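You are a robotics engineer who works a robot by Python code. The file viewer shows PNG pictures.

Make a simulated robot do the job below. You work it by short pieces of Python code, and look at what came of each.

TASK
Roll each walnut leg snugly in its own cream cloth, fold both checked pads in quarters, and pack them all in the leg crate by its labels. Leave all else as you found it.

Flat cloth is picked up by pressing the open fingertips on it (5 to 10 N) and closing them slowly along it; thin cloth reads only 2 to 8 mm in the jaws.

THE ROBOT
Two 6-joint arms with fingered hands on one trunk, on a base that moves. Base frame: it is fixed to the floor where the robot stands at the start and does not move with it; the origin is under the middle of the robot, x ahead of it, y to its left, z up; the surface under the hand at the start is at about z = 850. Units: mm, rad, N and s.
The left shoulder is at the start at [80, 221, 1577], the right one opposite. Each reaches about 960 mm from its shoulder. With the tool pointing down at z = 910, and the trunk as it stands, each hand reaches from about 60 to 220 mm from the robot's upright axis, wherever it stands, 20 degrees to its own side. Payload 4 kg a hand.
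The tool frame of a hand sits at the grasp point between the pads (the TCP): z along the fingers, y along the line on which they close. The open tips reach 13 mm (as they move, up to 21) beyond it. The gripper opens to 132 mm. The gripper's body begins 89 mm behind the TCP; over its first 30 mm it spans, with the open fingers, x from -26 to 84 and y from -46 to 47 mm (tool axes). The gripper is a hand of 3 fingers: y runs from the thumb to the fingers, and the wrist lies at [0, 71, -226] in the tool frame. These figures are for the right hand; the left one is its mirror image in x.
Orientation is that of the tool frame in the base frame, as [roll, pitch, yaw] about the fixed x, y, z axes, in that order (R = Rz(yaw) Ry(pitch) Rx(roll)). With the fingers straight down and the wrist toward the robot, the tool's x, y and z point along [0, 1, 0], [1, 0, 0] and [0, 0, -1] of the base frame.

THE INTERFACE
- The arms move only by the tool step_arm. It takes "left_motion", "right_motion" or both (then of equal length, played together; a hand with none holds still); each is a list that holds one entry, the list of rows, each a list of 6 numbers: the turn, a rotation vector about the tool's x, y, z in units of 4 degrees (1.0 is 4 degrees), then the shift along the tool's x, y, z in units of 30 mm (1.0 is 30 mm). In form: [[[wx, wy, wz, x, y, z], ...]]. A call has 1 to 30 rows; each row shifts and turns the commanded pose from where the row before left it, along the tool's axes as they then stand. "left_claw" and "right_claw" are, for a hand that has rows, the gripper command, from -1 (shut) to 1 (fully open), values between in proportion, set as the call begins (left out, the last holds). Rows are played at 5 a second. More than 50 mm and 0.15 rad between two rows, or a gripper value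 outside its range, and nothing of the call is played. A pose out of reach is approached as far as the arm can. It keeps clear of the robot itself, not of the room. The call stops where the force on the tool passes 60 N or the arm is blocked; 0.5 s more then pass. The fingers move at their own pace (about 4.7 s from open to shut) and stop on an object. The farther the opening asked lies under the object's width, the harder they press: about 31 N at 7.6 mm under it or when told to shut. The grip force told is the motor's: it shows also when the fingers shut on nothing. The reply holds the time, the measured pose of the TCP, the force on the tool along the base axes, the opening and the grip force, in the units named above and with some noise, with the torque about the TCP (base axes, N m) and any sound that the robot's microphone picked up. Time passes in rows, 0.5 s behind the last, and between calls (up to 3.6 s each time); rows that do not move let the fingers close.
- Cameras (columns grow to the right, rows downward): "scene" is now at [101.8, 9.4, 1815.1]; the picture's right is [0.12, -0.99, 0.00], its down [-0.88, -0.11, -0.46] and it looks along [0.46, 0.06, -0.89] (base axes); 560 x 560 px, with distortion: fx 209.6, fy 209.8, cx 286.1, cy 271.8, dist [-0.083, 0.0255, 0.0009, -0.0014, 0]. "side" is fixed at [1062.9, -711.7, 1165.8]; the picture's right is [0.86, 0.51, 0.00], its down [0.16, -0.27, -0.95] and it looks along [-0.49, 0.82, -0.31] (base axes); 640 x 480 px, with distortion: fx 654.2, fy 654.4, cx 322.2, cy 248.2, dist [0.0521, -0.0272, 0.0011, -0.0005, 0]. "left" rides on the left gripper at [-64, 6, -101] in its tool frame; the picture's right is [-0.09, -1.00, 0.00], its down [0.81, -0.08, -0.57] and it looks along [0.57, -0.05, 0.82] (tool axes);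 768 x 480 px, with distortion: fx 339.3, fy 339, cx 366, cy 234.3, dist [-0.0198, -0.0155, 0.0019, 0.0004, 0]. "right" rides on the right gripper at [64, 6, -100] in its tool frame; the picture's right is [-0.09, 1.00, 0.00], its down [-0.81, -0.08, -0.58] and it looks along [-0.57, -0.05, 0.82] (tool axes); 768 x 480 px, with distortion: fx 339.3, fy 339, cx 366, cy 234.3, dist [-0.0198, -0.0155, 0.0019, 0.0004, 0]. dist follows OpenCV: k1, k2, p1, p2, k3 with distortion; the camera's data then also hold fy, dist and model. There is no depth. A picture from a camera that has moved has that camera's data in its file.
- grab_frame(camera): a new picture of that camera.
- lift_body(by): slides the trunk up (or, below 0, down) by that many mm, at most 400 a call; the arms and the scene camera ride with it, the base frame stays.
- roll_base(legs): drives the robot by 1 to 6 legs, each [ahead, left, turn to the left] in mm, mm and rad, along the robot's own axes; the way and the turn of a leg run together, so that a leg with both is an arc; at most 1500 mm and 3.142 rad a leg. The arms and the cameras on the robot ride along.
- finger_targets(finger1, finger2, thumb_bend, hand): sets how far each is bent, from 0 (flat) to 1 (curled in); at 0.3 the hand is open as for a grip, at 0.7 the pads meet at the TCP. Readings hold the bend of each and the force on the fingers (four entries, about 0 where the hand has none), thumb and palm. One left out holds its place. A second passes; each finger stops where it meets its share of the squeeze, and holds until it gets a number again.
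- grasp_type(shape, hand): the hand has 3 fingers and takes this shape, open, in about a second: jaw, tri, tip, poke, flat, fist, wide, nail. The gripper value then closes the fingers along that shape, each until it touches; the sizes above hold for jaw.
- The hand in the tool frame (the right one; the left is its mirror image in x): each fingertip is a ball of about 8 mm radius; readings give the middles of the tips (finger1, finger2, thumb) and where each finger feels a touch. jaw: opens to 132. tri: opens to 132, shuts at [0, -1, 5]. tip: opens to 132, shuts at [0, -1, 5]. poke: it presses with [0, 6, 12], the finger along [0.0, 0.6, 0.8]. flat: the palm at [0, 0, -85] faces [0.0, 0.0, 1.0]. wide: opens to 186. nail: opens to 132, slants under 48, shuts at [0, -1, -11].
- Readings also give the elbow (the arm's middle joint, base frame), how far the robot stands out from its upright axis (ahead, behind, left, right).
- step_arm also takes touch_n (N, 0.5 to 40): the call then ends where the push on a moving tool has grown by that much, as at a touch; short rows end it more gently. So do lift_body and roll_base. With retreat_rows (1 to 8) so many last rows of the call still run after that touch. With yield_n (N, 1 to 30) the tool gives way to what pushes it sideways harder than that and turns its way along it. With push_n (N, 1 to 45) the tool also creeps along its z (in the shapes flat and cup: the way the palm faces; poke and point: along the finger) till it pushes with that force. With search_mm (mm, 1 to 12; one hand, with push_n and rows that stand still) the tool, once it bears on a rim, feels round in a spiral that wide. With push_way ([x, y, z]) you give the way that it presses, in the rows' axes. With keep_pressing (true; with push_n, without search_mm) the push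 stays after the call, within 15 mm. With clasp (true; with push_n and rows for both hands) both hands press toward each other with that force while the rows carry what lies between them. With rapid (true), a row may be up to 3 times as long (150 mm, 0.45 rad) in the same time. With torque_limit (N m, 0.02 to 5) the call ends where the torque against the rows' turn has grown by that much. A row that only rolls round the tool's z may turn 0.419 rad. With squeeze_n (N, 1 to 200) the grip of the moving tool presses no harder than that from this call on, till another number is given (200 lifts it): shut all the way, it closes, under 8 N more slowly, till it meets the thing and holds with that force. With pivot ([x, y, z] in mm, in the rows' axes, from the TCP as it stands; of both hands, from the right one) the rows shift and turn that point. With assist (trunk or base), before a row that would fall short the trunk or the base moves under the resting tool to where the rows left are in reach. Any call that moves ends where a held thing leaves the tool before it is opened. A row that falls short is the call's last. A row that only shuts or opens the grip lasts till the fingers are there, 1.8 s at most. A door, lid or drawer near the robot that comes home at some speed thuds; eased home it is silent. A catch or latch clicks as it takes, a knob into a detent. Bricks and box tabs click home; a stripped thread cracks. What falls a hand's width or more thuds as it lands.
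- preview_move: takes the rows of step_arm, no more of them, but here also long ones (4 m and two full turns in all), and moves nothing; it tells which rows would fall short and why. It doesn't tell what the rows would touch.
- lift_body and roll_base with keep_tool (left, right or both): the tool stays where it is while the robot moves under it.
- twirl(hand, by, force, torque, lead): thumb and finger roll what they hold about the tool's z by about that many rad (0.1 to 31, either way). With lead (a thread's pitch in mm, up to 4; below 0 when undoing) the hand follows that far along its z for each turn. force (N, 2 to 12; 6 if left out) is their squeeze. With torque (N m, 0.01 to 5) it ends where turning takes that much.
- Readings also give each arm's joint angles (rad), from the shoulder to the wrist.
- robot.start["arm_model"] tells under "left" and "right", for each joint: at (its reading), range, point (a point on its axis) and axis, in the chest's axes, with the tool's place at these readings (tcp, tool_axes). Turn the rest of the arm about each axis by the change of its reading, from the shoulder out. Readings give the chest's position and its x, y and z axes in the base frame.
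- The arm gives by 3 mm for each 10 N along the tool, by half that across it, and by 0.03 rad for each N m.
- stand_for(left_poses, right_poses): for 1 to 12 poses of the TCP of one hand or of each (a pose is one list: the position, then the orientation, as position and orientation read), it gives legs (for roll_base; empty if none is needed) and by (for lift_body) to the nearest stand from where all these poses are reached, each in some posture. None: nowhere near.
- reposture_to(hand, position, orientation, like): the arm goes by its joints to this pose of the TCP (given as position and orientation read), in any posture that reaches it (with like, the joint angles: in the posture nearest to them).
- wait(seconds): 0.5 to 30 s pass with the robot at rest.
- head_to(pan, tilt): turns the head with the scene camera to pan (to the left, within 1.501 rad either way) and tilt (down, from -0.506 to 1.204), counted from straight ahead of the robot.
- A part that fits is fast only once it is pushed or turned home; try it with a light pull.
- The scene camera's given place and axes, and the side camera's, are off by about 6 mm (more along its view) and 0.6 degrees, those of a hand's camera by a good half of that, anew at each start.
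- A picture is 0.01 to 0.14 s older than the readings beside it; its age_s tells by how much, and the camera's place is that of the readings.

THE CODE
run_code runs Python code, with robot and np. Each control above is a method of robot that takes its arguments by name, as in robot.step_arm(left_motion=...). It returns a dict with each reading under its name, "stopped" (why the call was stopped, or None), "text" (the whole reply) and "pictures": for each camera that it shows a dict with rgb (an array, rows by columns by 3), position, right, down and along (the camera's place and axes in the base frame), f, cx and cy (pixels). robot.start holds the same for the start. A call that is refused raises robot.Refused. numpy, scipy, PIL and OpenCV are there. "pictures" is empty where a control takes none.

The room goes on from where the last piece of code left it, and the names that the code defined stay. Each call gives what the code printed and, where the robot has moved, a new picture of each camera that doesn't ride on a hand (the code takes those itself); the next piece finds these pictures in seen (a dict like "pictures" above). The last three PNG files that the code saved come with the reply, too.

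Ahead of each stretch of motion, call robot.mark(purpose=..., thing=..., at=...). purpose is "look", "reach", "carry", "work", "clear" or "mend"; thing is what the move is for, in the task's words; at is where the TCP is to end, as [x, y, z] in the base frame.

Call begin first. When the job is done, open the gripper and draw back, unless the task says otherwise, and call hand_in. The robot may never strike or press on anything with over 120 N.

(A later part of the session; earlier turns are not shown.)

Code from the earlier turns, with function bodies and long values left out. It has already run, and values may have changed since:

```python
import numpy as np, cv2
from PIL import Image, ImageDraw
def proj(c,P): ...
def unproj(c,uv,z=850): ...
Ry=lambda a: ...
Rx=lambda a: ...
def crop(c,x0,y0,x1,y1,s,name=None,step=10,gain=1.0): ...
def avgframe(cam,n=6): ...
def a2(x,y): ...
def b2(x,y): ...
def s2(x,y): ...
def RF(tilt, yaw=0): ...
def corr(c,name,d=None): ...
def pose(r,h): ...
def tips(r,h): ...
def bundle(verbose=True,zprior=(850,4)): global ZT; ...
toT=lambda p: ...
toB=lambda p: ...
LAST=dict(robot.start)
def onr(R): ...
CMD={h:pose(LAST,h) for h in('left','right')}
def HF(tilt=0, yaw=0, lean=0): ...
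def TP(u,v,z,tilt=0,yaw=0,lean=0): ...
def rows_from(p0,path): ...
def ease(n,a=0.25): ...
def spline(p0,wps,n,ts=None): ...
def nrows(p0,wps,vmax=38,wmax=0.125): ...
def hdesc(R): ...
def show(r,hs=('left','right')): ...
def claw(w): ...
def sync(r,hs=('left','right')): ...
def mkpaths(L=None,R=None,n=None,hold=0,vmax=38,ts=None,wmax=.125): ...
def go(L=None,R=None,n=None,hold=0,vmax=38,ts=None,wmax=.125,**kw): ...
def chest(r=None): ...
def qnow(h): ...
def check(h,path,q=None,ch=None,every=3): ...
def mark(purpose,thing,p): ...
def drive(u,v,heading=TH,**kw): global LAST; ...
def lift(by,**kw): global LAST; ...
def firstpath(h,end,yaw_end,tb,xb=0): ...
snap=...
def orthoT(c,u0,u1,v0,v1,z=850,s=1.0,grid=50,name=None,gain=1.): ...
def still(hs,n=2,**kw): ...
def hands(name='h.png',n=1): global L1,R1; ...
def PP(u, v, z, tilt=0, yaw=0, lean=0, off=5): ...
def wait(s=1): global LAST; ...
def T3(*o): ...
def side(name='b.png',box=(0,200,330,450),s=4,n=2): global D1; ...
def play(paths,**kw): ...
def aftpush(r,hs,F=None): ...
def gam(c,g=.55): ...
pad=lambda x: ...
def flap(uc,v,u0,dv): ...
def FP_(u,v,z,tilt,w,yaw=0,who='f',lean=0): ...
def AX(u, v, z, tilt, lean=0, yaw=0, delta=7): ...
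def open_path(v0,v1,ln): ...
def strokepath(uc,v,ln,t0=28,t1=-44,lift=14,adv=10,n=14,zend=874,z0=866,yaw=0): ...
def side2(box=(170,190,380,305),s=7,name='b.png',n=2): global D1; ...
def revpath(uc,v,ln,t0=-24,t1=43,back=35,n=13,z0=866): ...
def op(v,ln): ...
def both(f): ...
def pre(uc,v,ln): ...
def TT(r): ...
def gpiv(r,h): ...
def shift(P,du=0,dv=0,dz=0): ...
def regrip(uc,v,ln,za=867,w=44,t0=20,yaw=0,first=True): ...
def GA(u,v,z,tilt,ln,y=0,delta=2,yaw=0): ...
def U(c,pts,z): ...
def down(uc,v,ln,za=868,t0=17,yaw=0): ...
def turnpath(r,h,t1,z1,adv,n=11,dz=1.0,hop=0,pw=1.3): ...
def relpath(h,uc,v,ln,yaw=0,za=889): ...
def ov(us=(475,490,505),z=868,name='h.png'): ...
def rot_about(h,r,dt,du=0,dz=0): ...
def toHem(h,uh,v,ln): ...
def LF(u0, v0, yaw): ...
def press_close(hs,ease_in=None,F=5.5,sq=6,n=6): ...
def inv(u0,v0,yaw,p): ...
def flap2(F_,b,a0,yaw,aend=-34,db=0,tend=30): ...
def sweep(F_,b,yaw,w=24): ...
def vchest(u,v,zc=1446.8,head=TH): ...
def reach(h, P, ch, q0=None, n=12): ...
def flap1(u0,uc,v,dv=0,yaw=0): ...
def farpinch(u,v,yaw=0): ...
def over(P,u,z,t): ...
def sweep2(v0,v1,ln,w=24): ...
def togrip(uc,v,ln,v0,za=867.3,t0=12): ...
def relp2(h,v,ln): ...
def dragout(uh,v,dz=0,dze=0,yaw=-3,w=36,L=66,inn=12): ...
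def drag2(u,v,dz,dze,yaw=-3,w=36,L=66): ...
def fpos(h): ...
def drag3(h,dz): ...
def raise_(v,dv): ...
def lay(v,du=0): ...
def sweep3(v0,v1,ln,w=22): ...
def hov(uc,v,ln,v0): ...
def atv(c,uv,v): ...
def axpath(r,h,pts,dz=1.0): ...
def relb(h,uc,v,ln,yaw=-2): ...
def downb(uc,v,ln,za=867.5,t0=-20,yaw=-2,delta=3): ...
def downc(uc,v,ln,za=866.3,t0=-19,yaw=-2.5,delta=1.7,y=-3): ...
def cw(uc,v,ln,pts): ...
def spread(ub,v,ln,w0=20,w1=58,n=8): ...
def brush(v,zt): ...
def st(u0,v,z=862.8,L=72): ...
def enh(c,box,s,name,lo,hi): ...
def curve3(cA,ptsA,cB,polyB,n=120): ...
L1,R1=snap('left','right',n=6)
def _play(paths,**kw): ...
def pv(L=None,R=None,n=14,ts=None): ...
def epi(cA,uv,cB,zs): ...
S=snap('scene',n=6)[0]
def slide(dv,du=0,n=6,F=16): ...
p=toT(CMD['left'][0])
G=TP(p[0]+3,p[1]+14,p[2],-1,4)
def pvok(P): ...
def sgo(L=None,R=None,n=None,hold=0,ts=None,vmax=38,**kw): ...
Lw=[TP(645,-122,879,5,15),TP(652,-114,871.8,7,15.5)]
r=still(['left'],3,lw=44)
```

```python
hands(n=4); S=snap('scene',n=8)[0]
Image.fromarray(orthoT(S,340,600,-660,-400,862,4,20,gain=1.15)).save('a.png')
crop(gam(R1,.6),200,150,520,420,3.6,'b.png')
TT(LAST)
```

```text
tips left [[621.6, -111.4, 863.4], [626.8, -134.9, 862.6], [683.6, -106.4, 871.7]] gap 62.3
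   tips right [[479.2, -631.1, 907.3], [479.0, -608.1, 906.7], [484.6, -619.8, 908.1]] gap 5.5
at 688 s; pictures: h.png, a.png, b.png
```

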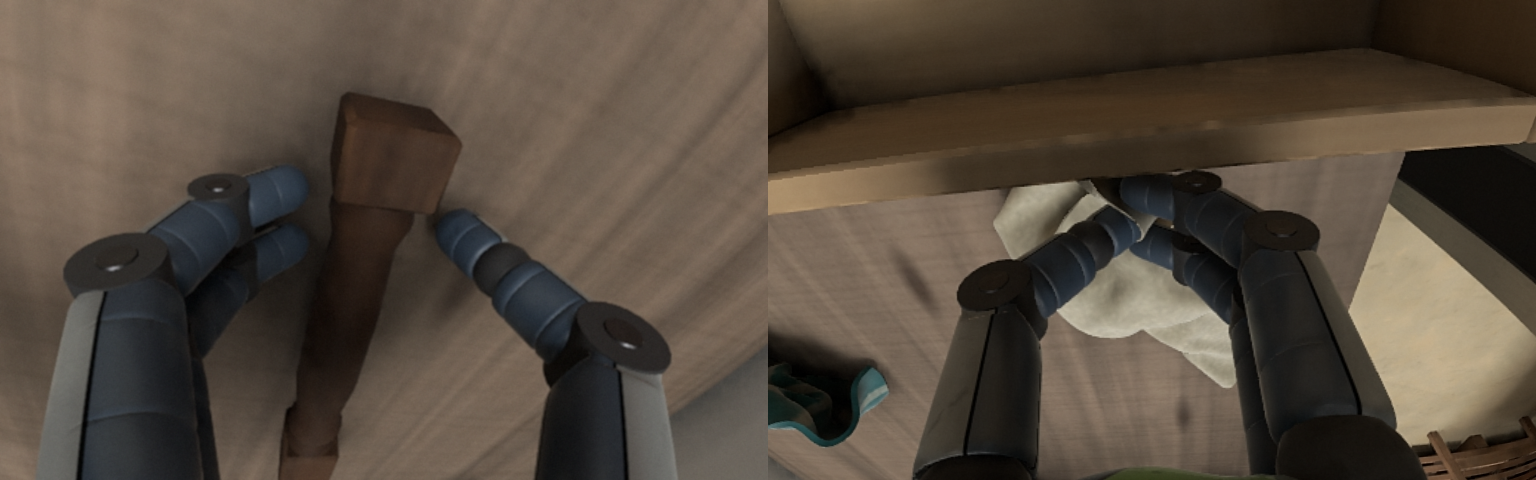

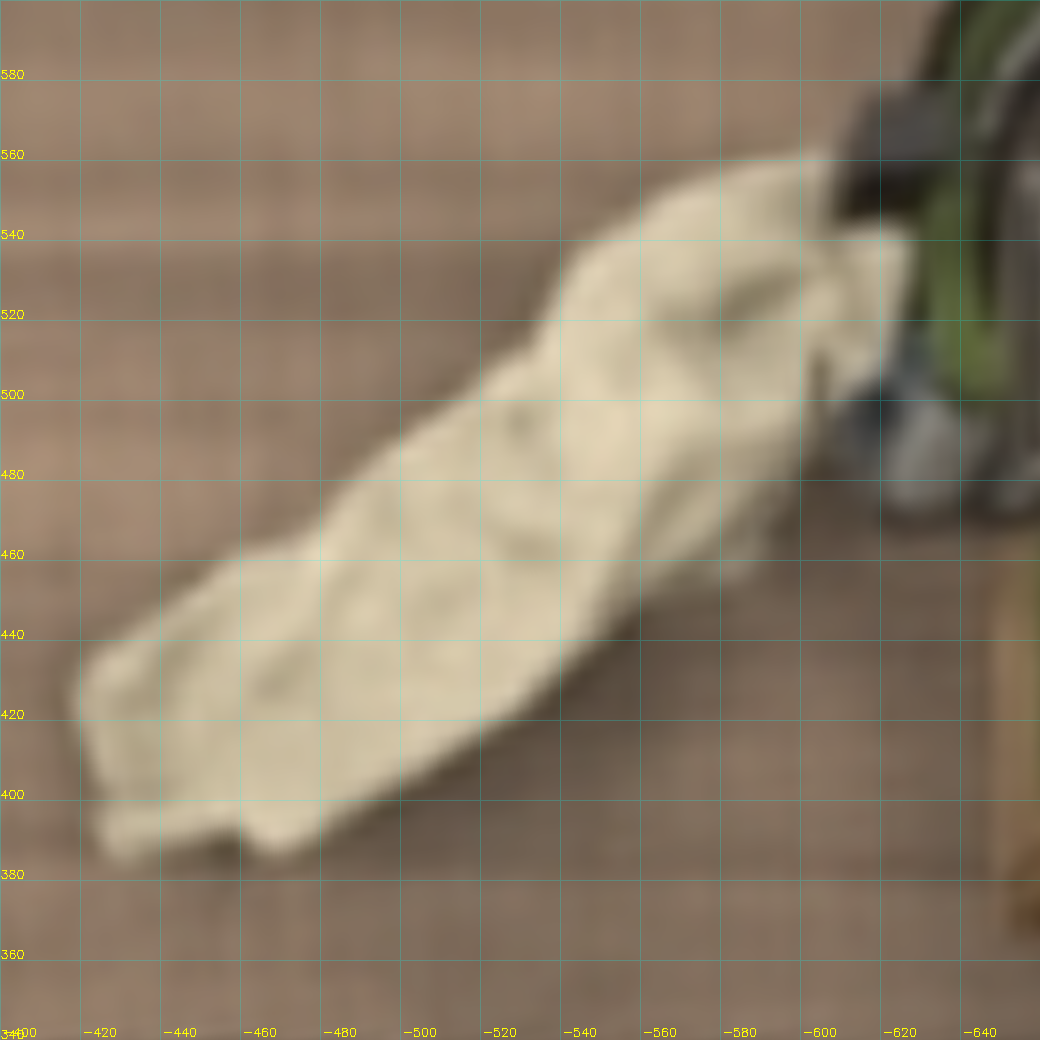

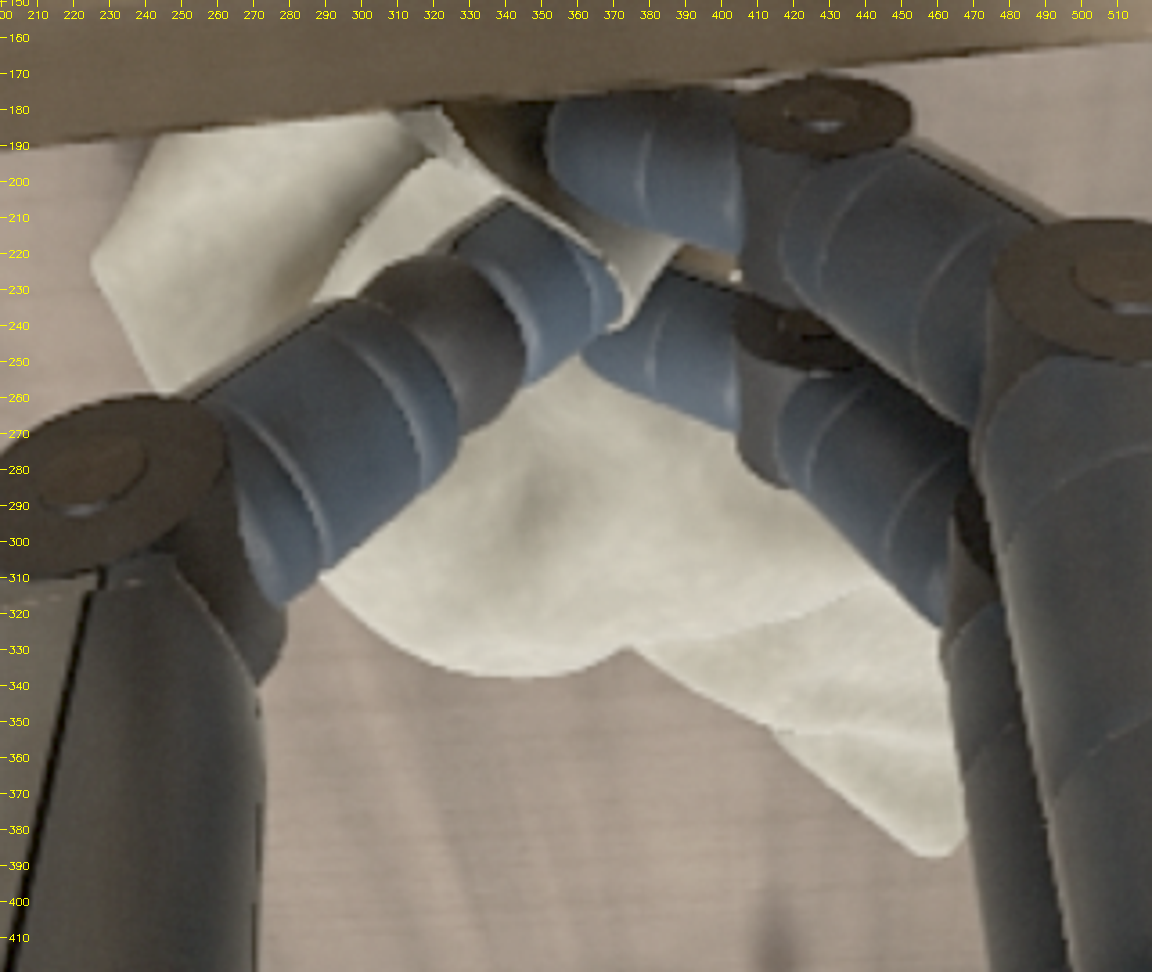

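```python
c=toT(LAST['chest position']); ch=vchest(c[0],c[1],1580)
for z in(1150,1190,1220):
  for t in(0,20,35):
    print(z,t,'R',reach('right',PP(540,-520,z,t,-1),ch,n=30))
for z in(1000,1040):
  for ln in(0,-25): print('L',z,ln,reach('left',PP(540,-440,z,10,3,ln),ch,n=30))
```

```text
1150 0 R (array([-0.4 ,  0.01,  2.2 , -0.27, -1.56, -2.81]), 0.0)
1150 20 R (array([-0.52, -0.21,  2.3 , -0.5 , -1.16, -2.64]), 0.0)
1150 35 R (array([-0.61, -0.37,  2.29, -0.84, -0.87, -2.33]), 0.0)
1190 0 R (array([-0.4 ,  0.08,  2.26, -0.27, -1.68, -2.84]), 0.0)
1190 20 R (array([-0.52, -0.16,  2.38, -0.48, -1.28, -2.71]), 0.0)
1190 35 R (array([-0.61, -0.33,  2.38, -0.77, -0.97, -2.45]), 0.0)
1220 0 R (array([-0.4 ,  0.14,  2.3 , -0.27, -1.78, -2.87]), 0.0)
1220 20 R (array([-0.52, -0.1 ,  2.43, -0.46, -1.38, -2.76]), 0.0)
1220 35 R (array([-0.61, -0.29,  2.45, -0.72, -1.04, -2.54]), 0.0)
L 1000 0 (array([-0.71, -0.06,  1.77, -0.64, -1.1 , -2.26]), 0.0)
L 1000 -25 (array([-0.49, -0.21,  1.85, -0.25, -0.73, -2.28]), 0.0001)
L 1040 0 (array([-0.71, -0.05,  1.88, -0.6 , -1.19, -2.34]), 0.0)
L 1040 -25 (array([-0.49, -0.2 ,  1.97, -0.22, -0.84, -2.32]), 0.0)
at 688 s; pictures: none, as the robot has not moved
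```

```python
mark('mend','third cream cloth',PP(540,-520,1195,10,-1))
lift(130)
Rw=[PP(505,-580,1120,5,-1),PP(540,-520,1195,10,-1)]
Lw=[TP(610,-200,1030,8,12),TP(550,-290,1050,8,6)]
r=sgo(Lw,Rw,n=14,lw=50)
hands(n=3); side2((0,0,320,440),2.6,'b.png',n=2)
```

```text
t 690.0 stopped None
  left [ 653.  -114.4 1002.3] tilt,yaw,lean [ 7.1 15.5 -0. ] err [0. 0. 0.] F [-0.4 -0.2 -0.6] w 43.9 g 0.2 ff [0.0, 0.0, 0.0, 0.1, 0.0, 0.0]
  right [ 481.6 -620.  1039.3] tilt,yaw,lean [ 0.1 -0.9 -0.1] err [0. 0. 0.] F [-0.1 -0.3  0.7] w 0.0 g 28.4 ff [0.1, 0.1, 0.0, 0.1, 0.0, 0.0]
chest [174.8, -401.8, 1579.0]
t 693.8 stopped None
  left [ 550.4 -290.  1050.1] tilt,yaw,lean [ 8.1  6.5 -0.2] err [ 0.4 -0.   0.1] F [ 0.3 -0.5 -0.6] w 48.9 g 0.1 ff [0.1, 0.0, 0.1, 0.1, 0.1, 0.1]
  right [ 539.2 -520.1 1200.4] tilt,yaw,lean [ 9.8 -0.9  0.1] err [ 0.1 -0.1  0.5] F [ 0.  -0.7  1.1] w 0.0 g 27.5 ff [0.1, 0.1, 0.0, 0.0, 0.0, 0.0]
   ["left joints allow a turn about the tool's z of: [0.175, -1.396]", "right joints allow a turn about the tool's z of: [1.047, -0.175]"]
at 694 s; pictures: scene, side, h.png, b.png
```

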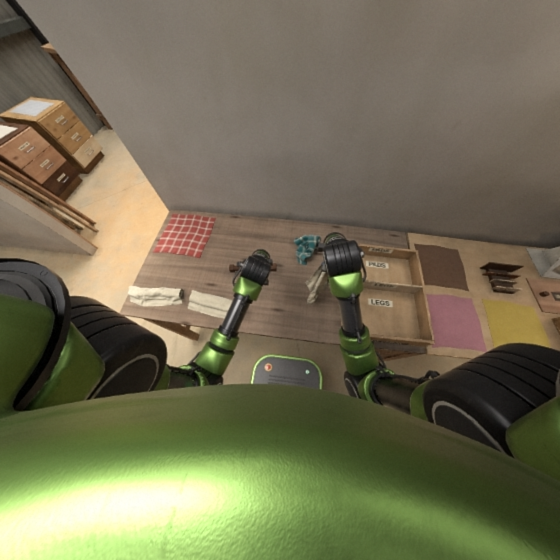

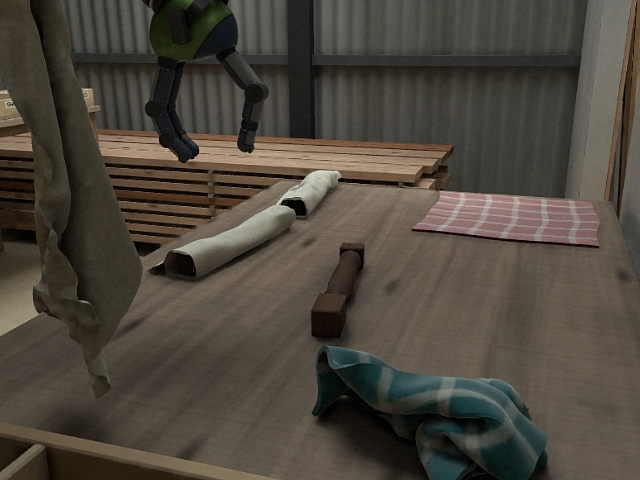

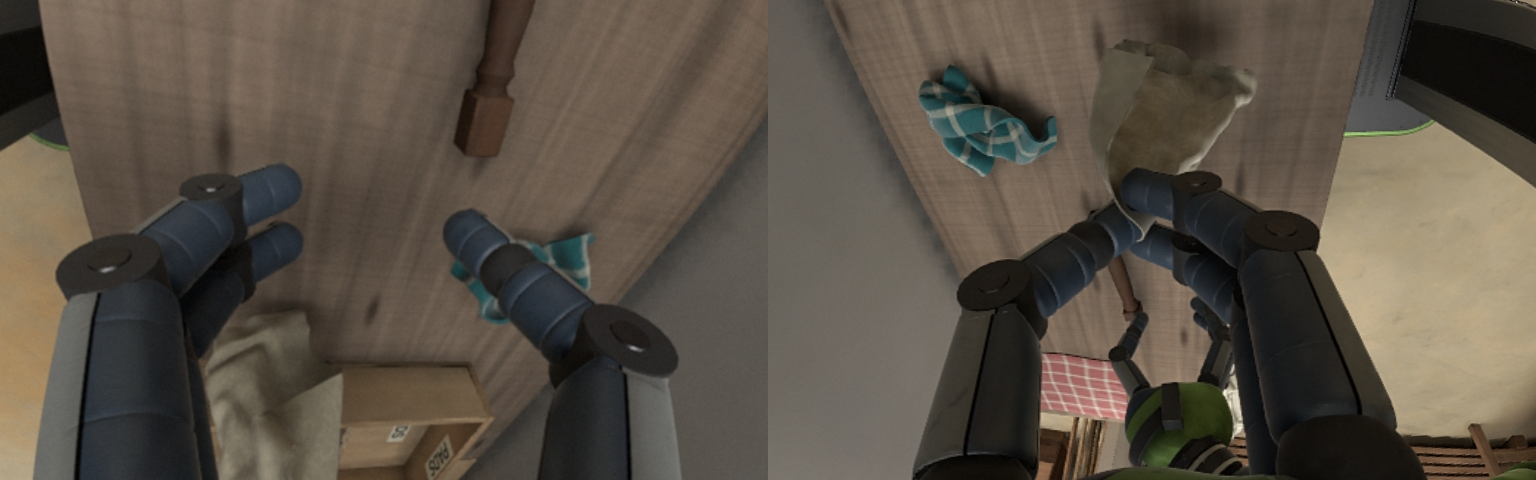

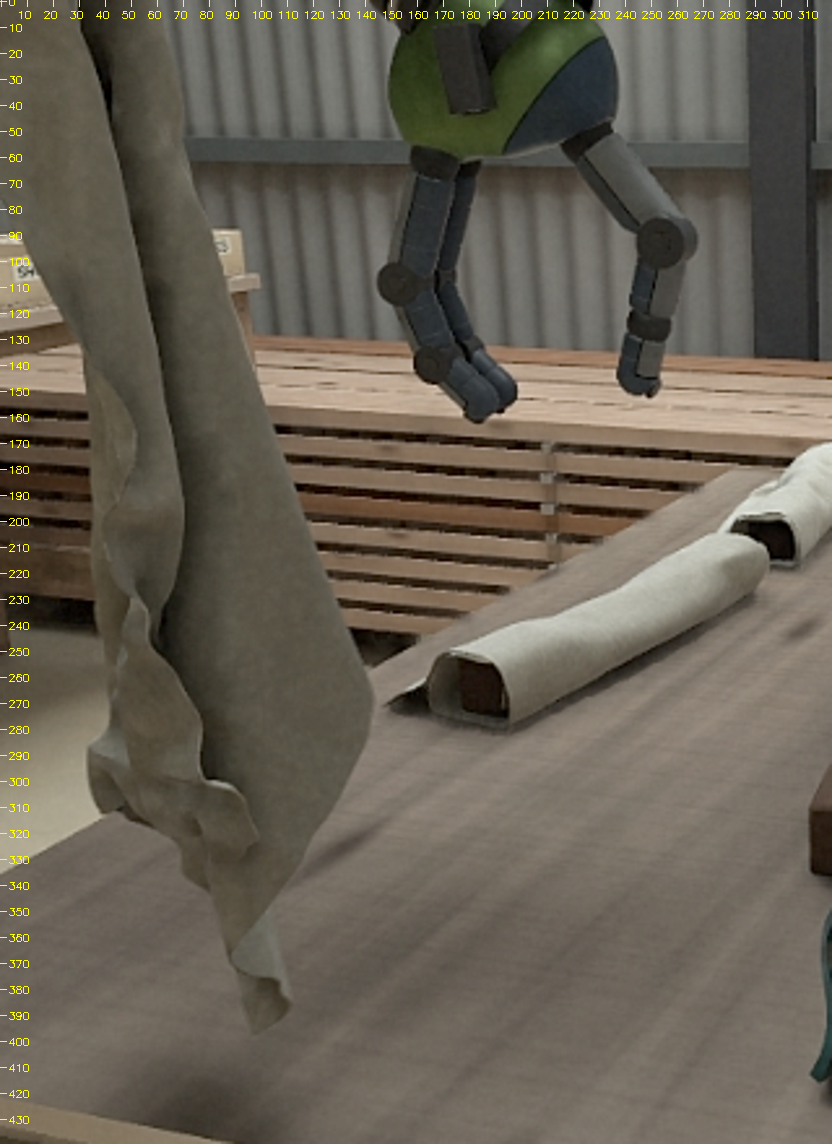

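```python
hands(n=6); S=snap('scene',n=8)[0]; D1=snap('side',n=6)[0]
crop(gam(S,.9),290,245,350,315,14,'a.png')
crop(gam(L1,.65),180,290,380,480,5,'b.png')
crop(gam(R1,.65),300,20,510,250,4.5,'c.png')
print(T3((L1,(342,372)),(D1,(143,272))), T3((L1,(304,312)),(D1,(97,397))), T3((L1,(304,312)),(D1,(110,387))))
```

```text
(array([ 580.8, -487.5,  976. ]), array([0.1, 0.1])) (array([ 551.7, -525.2,  876.3]), array([0.7, 0.7])) (array([ 554. , -516. ,  881.8]), array([3., 3.]))
at 698 s; pictures: a.png, b.png, c.png
```

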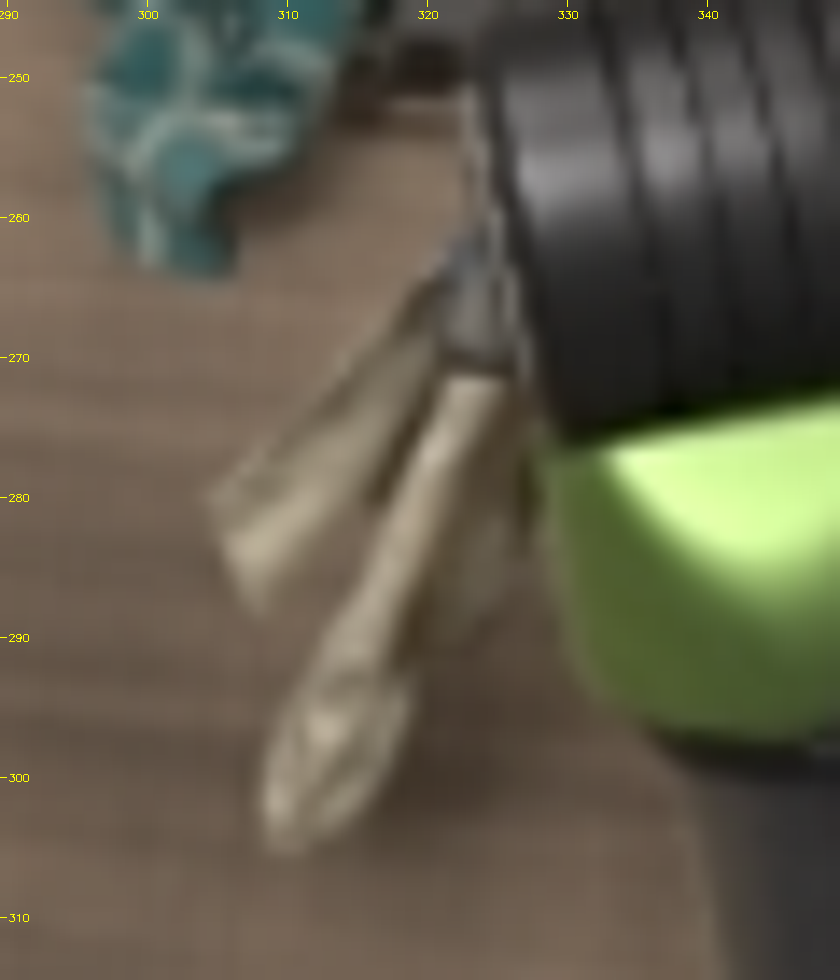

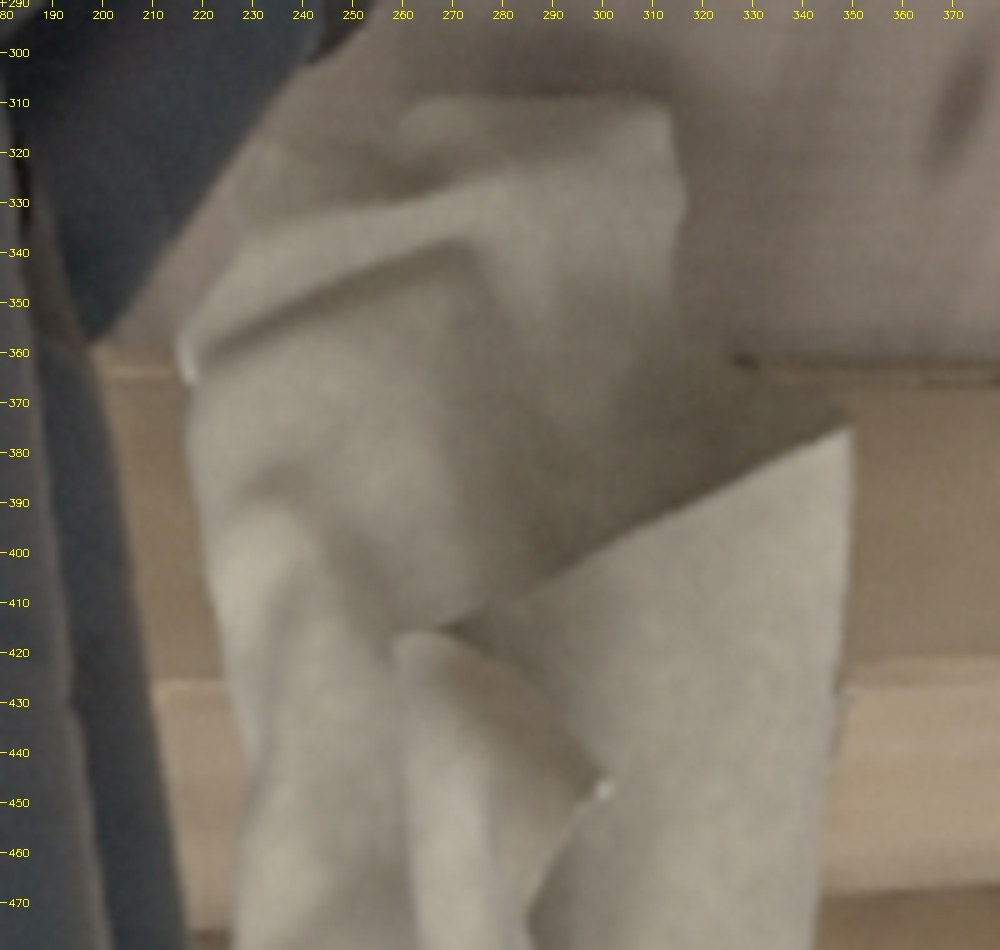

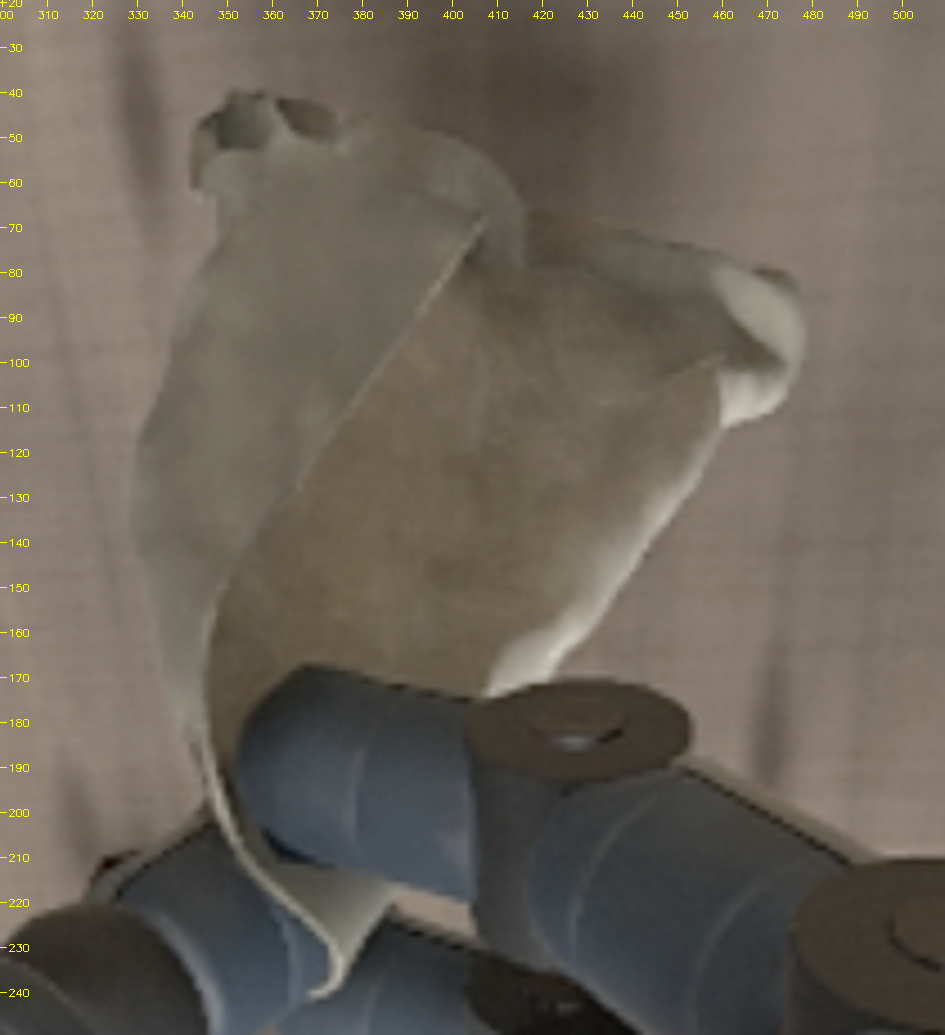

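```python
hands(n=4); S=snap('scene',n=8)[0]
print(proj(S,np.array([toB([581,-487,976]),toB([552,-525,876])])))
for uv in[(262,416),(301,447),(349,376),(217,360),(237,392),(285,470)]:
    print(uv,[(z,np.round(proj(S,unproj(L1,[uv],z))[0],1).tolist(),toT(unproj(L1,[uv],z)[0]).round(0).tolist()[:2]) for z in (950,980,1010,1040)])
crop(gam(L1,.65),180,290,380,480,5,'b.png'); crop(gam(S,.9),290,245,350,315,14,'a.png')
```

```text
[[310.88 278.92]
 [316.12 294.16]]
(262, 416) [(950, [336.9, 297.8], [516.0, -609.0]), (980, [324.7, 293.7], [517.0, -550.0]), (1010, [311.7, 289.3], [518.0, -491.0]), (1040, [297.9, 284.6], [519.0, -432.0])]
(301, 447) [(950, [354.6, 289.4], [566.0, -688.0]), (980, [340.4, 286.4], [559.0, -617.0]), (1010, [325.2, 283.2], [552.0, -546.0]), (1040, [308.9, 279.8], [545.0, -475.0])]
(349, 376) [(950, [320.9, 279.0], [599.0, -535.0]), (980, [311.1, 277.4], [587.0, -487.0]), (1010, [300.6, 275.6], [575.0, -440.0]), (1040, [289.3, 273.8], [563.0, -392.0])]
(217, 360) [(950, [313.6, 304.4], [474.0, -509.0]), (980, [304.2, 299.3], [481.0, -465.0]), (1010, [294.4, 293.9], [489.0, -422.0]), (1040, [284.0, 288.3], [496.0, -378.0])]
(237, 392) [(950, [325.8, 302.1], [491.0, -561.0]), (980, [314.9, 297.3], [496.0, -509.0]), (1010, [303.4, 292.3], [500.0, -458.0]), (1040, [291.2, 287.0], [505.0, -406.0])]
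(285, 470) [(950, [369.7, 294.1], [551.0, -756.0]), (980, [353.5, 290.5], [546.0, -674.0]), (1010, [336.2, 286.7], [542.0, -592.0]), (1040, [317.7, 282.6], [537.0, -511.0])]
at 698 s; pictures: h.png, b.png, a.png
```

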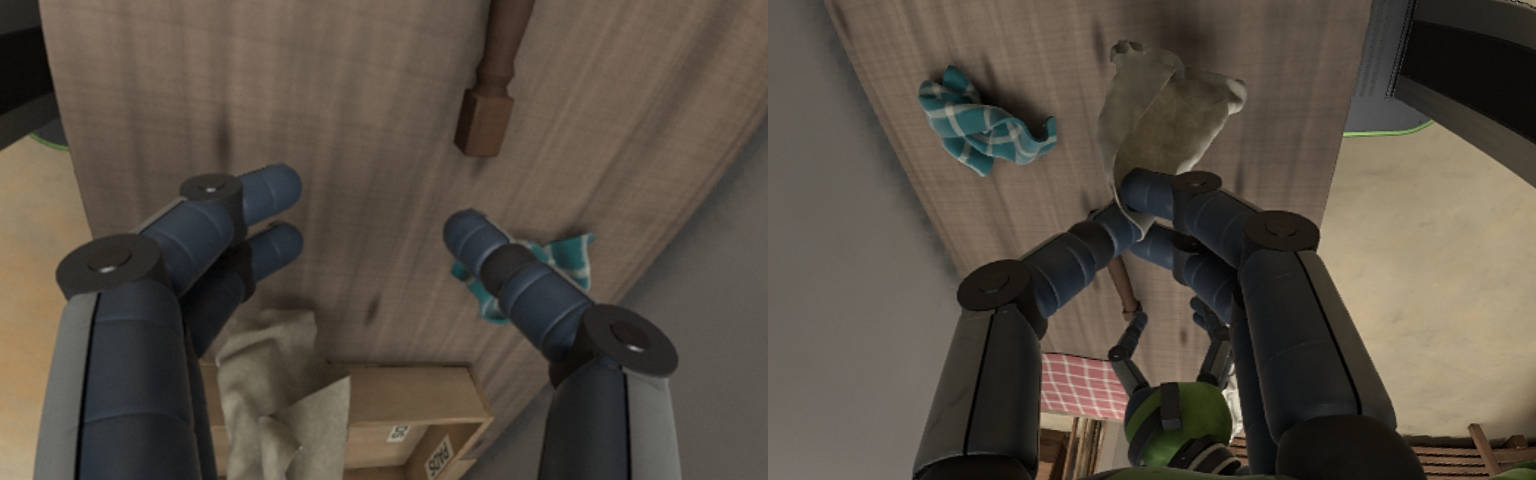

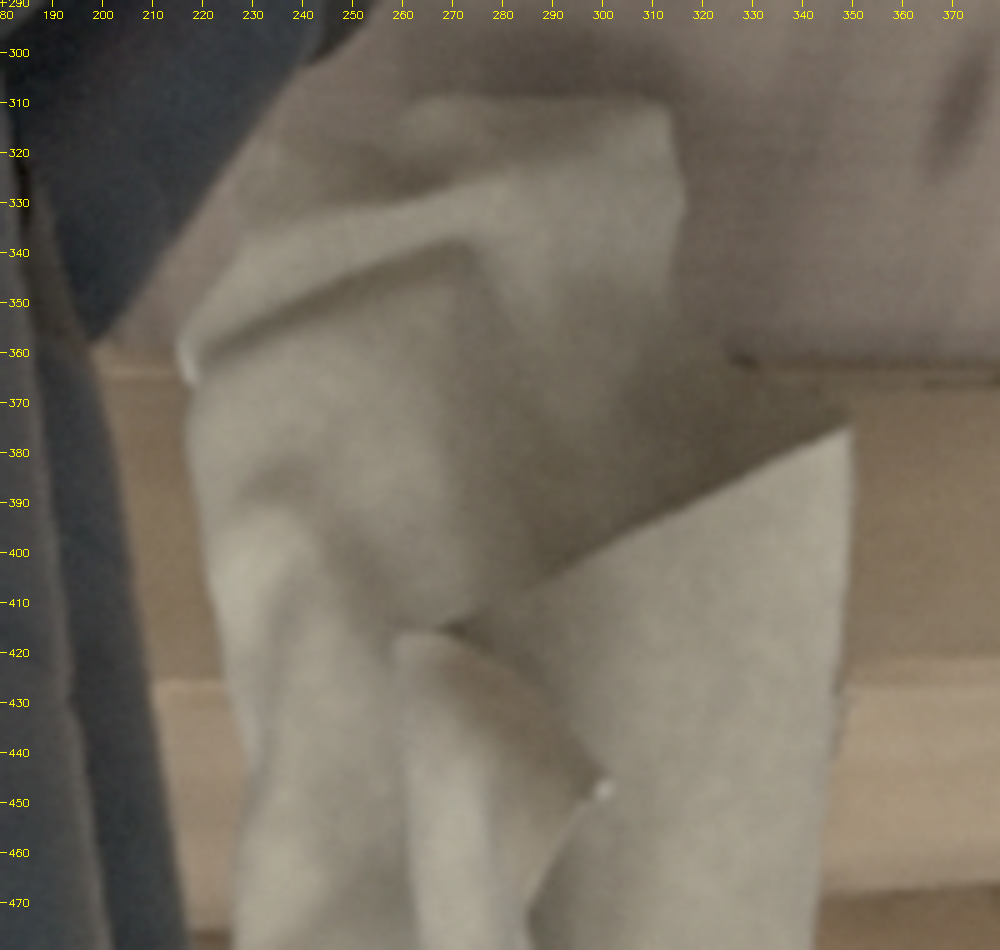

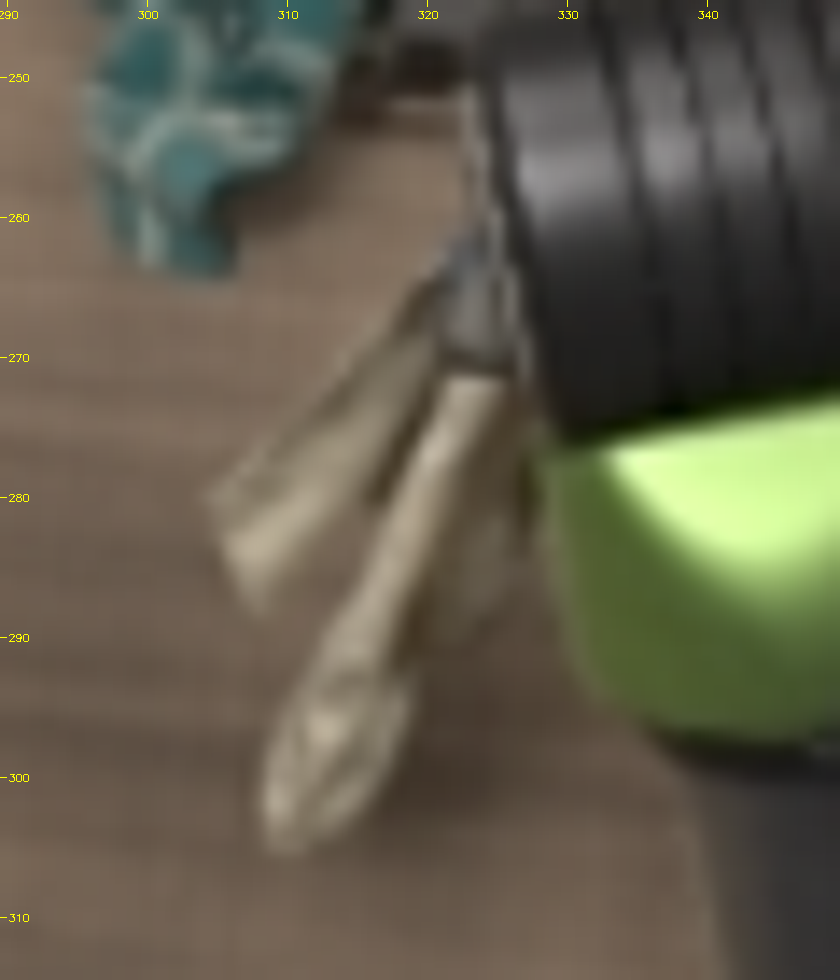

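```python
G=PP(527,-463,1043,0,3,-30)
pre=(G[0]-45*G[1][:,2]+toB([0,15,0]),G[1])
mark('mend','third cream cloth',G)
r=sgo([TP(535,-370,1075,4,4,-18),pre],None,n=10,lw=54)
hands(n=3); S=snap('scene',n=4)[0]
for p,c in(([543,-456,1048],(255,0,0)),([518,-473,1019],(0,255,0)),([527,-463,1043],(0,0,255))):
    q=proj(L1,np.array([toB(p)]))[0]; print(q)
crop(gam(L1,.65),150,100,600,480,2.5,'b.png')
```

```text
t 700.2 stopped None
  left [ 526.5 -423.6 1087.1] tilt,yaw,lean [ -0.    3.2 -30. ] err [ 0.9 -0.6  0.8] F [ 0.6 -0.  -0.8] w 53.3 g 0.1 ff [0.0, 0.0, 0.1, 0.0, 0.1, 0.1]
   ["left joints allow a turn about the tool's z of: [0.175, -1.396]"]
[397.11 190.87]
[346.88 157.95]
[363.02 186.15]
at 700 s; pictures: scene, side, h.png, b.png
```

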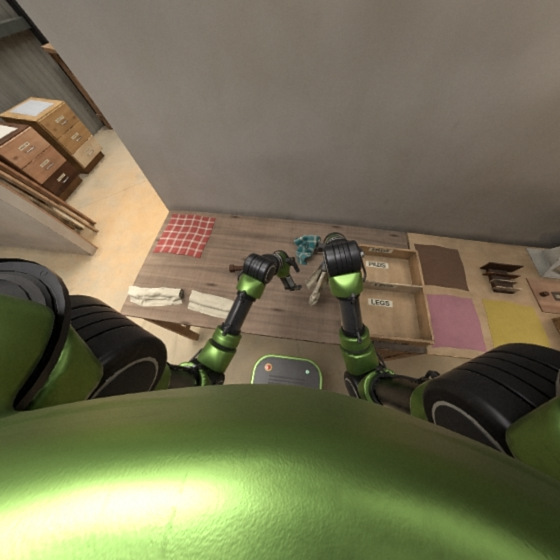

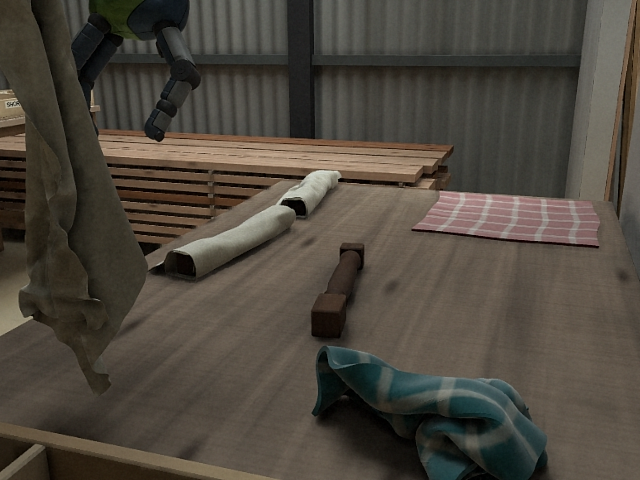

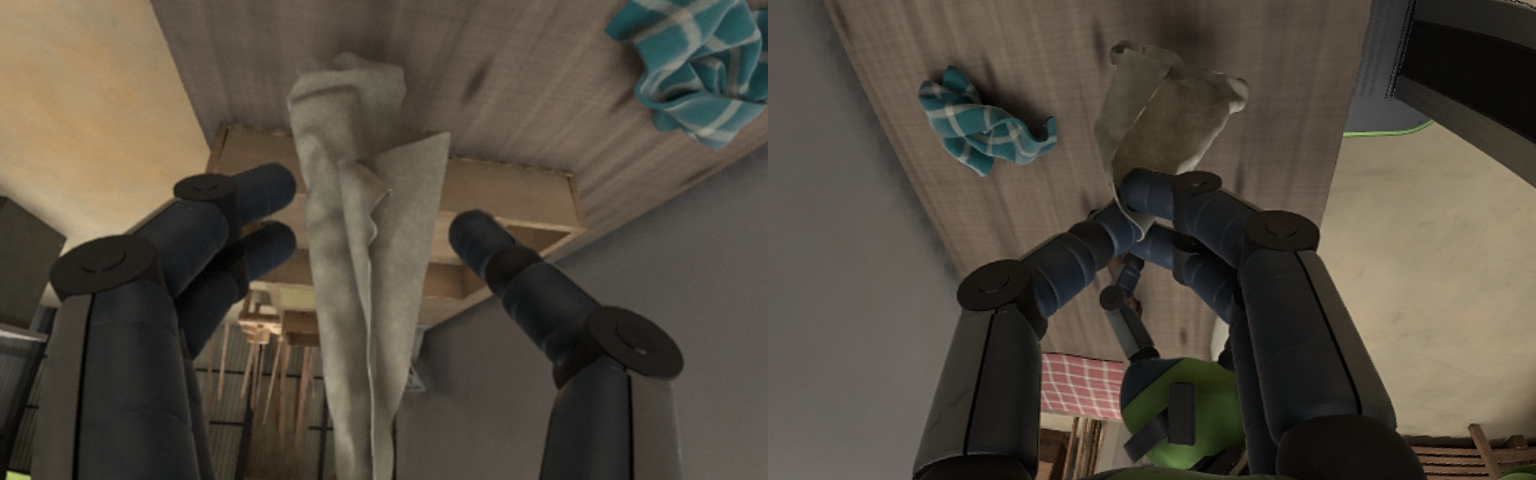

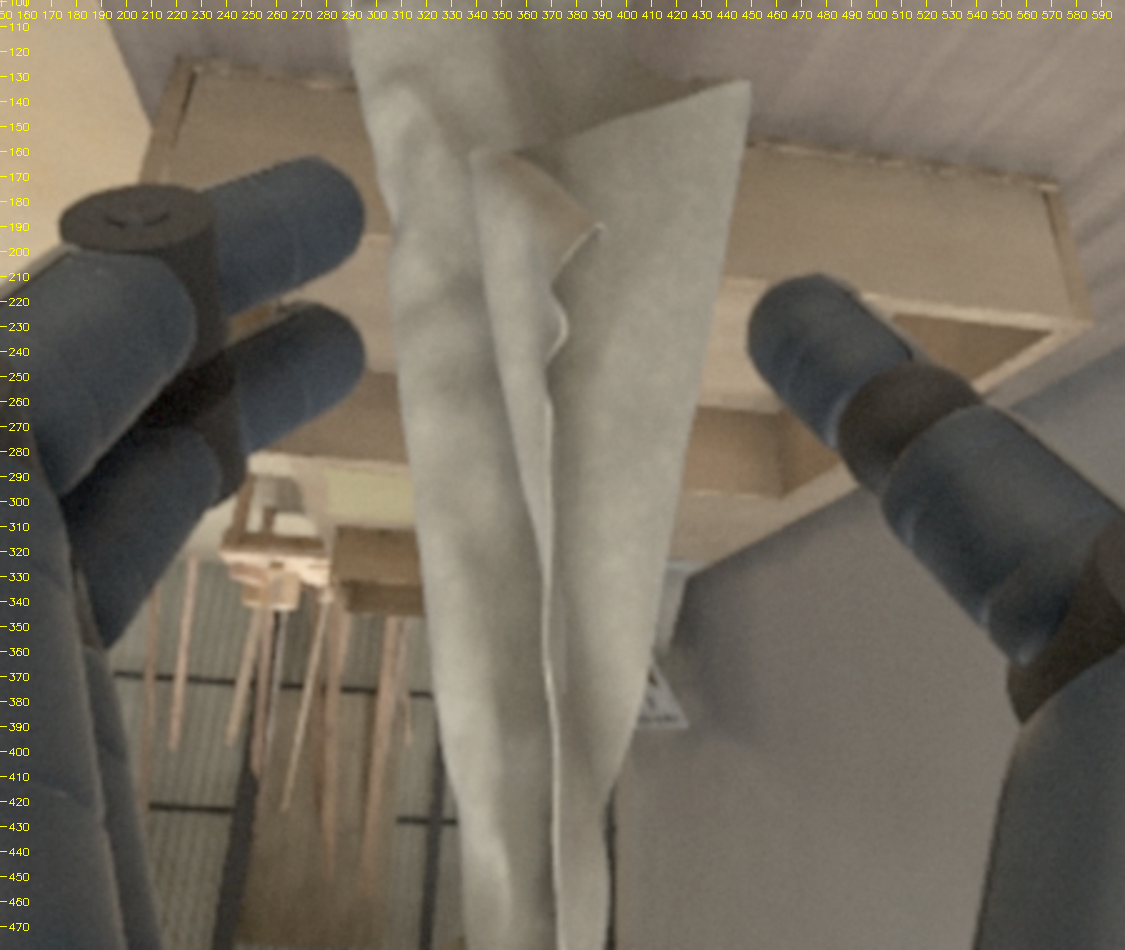

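```python
G=PP(525,-467,1047,0,3,-30)
mark('mend','third cream cloth',G)
r=sgo(G,None,n=6,lw=40,quiet=True)
r=still(['left'],4,lw=0,squeeze_n=8); TT(r)
hands(n=3); crop(gam(L1,.65),150,60,600,440,2.5,'b.png')
```

```text
t 704.8 stopped None
  left [ 526.  -464.8 1052.3] tilt,yaw,lean [ -0.    3.3 -30. ] err [ 1.2 -0.3  1. ] F [ 0.6 -0.2 -0.8] w 0.0 g 7.5 ff [0.1, 0.0, 0.0, 0.0, 0.1, 0.0]
   ['left_mean force: [0.47, -0.15, -0.99]', 'right_mean force: [0.4, -1.01, 0.81]', "left joints allow a turn about the tool's z of: [0.349, -1.571]"]
   tips left [[521.2, -457.6, 1040.8], [523.2, -478.7, 1052.8], [530.9, -467.3, 1048.0]] gap 8.7
   tips right [[536.7, -531.9, 1197.7], [536.5, -508.9, 1197.0], [541.8, -520.7, 1199.4]] gap 5.5
at 705 s; pictures: scene, side, h.png, b.png
```

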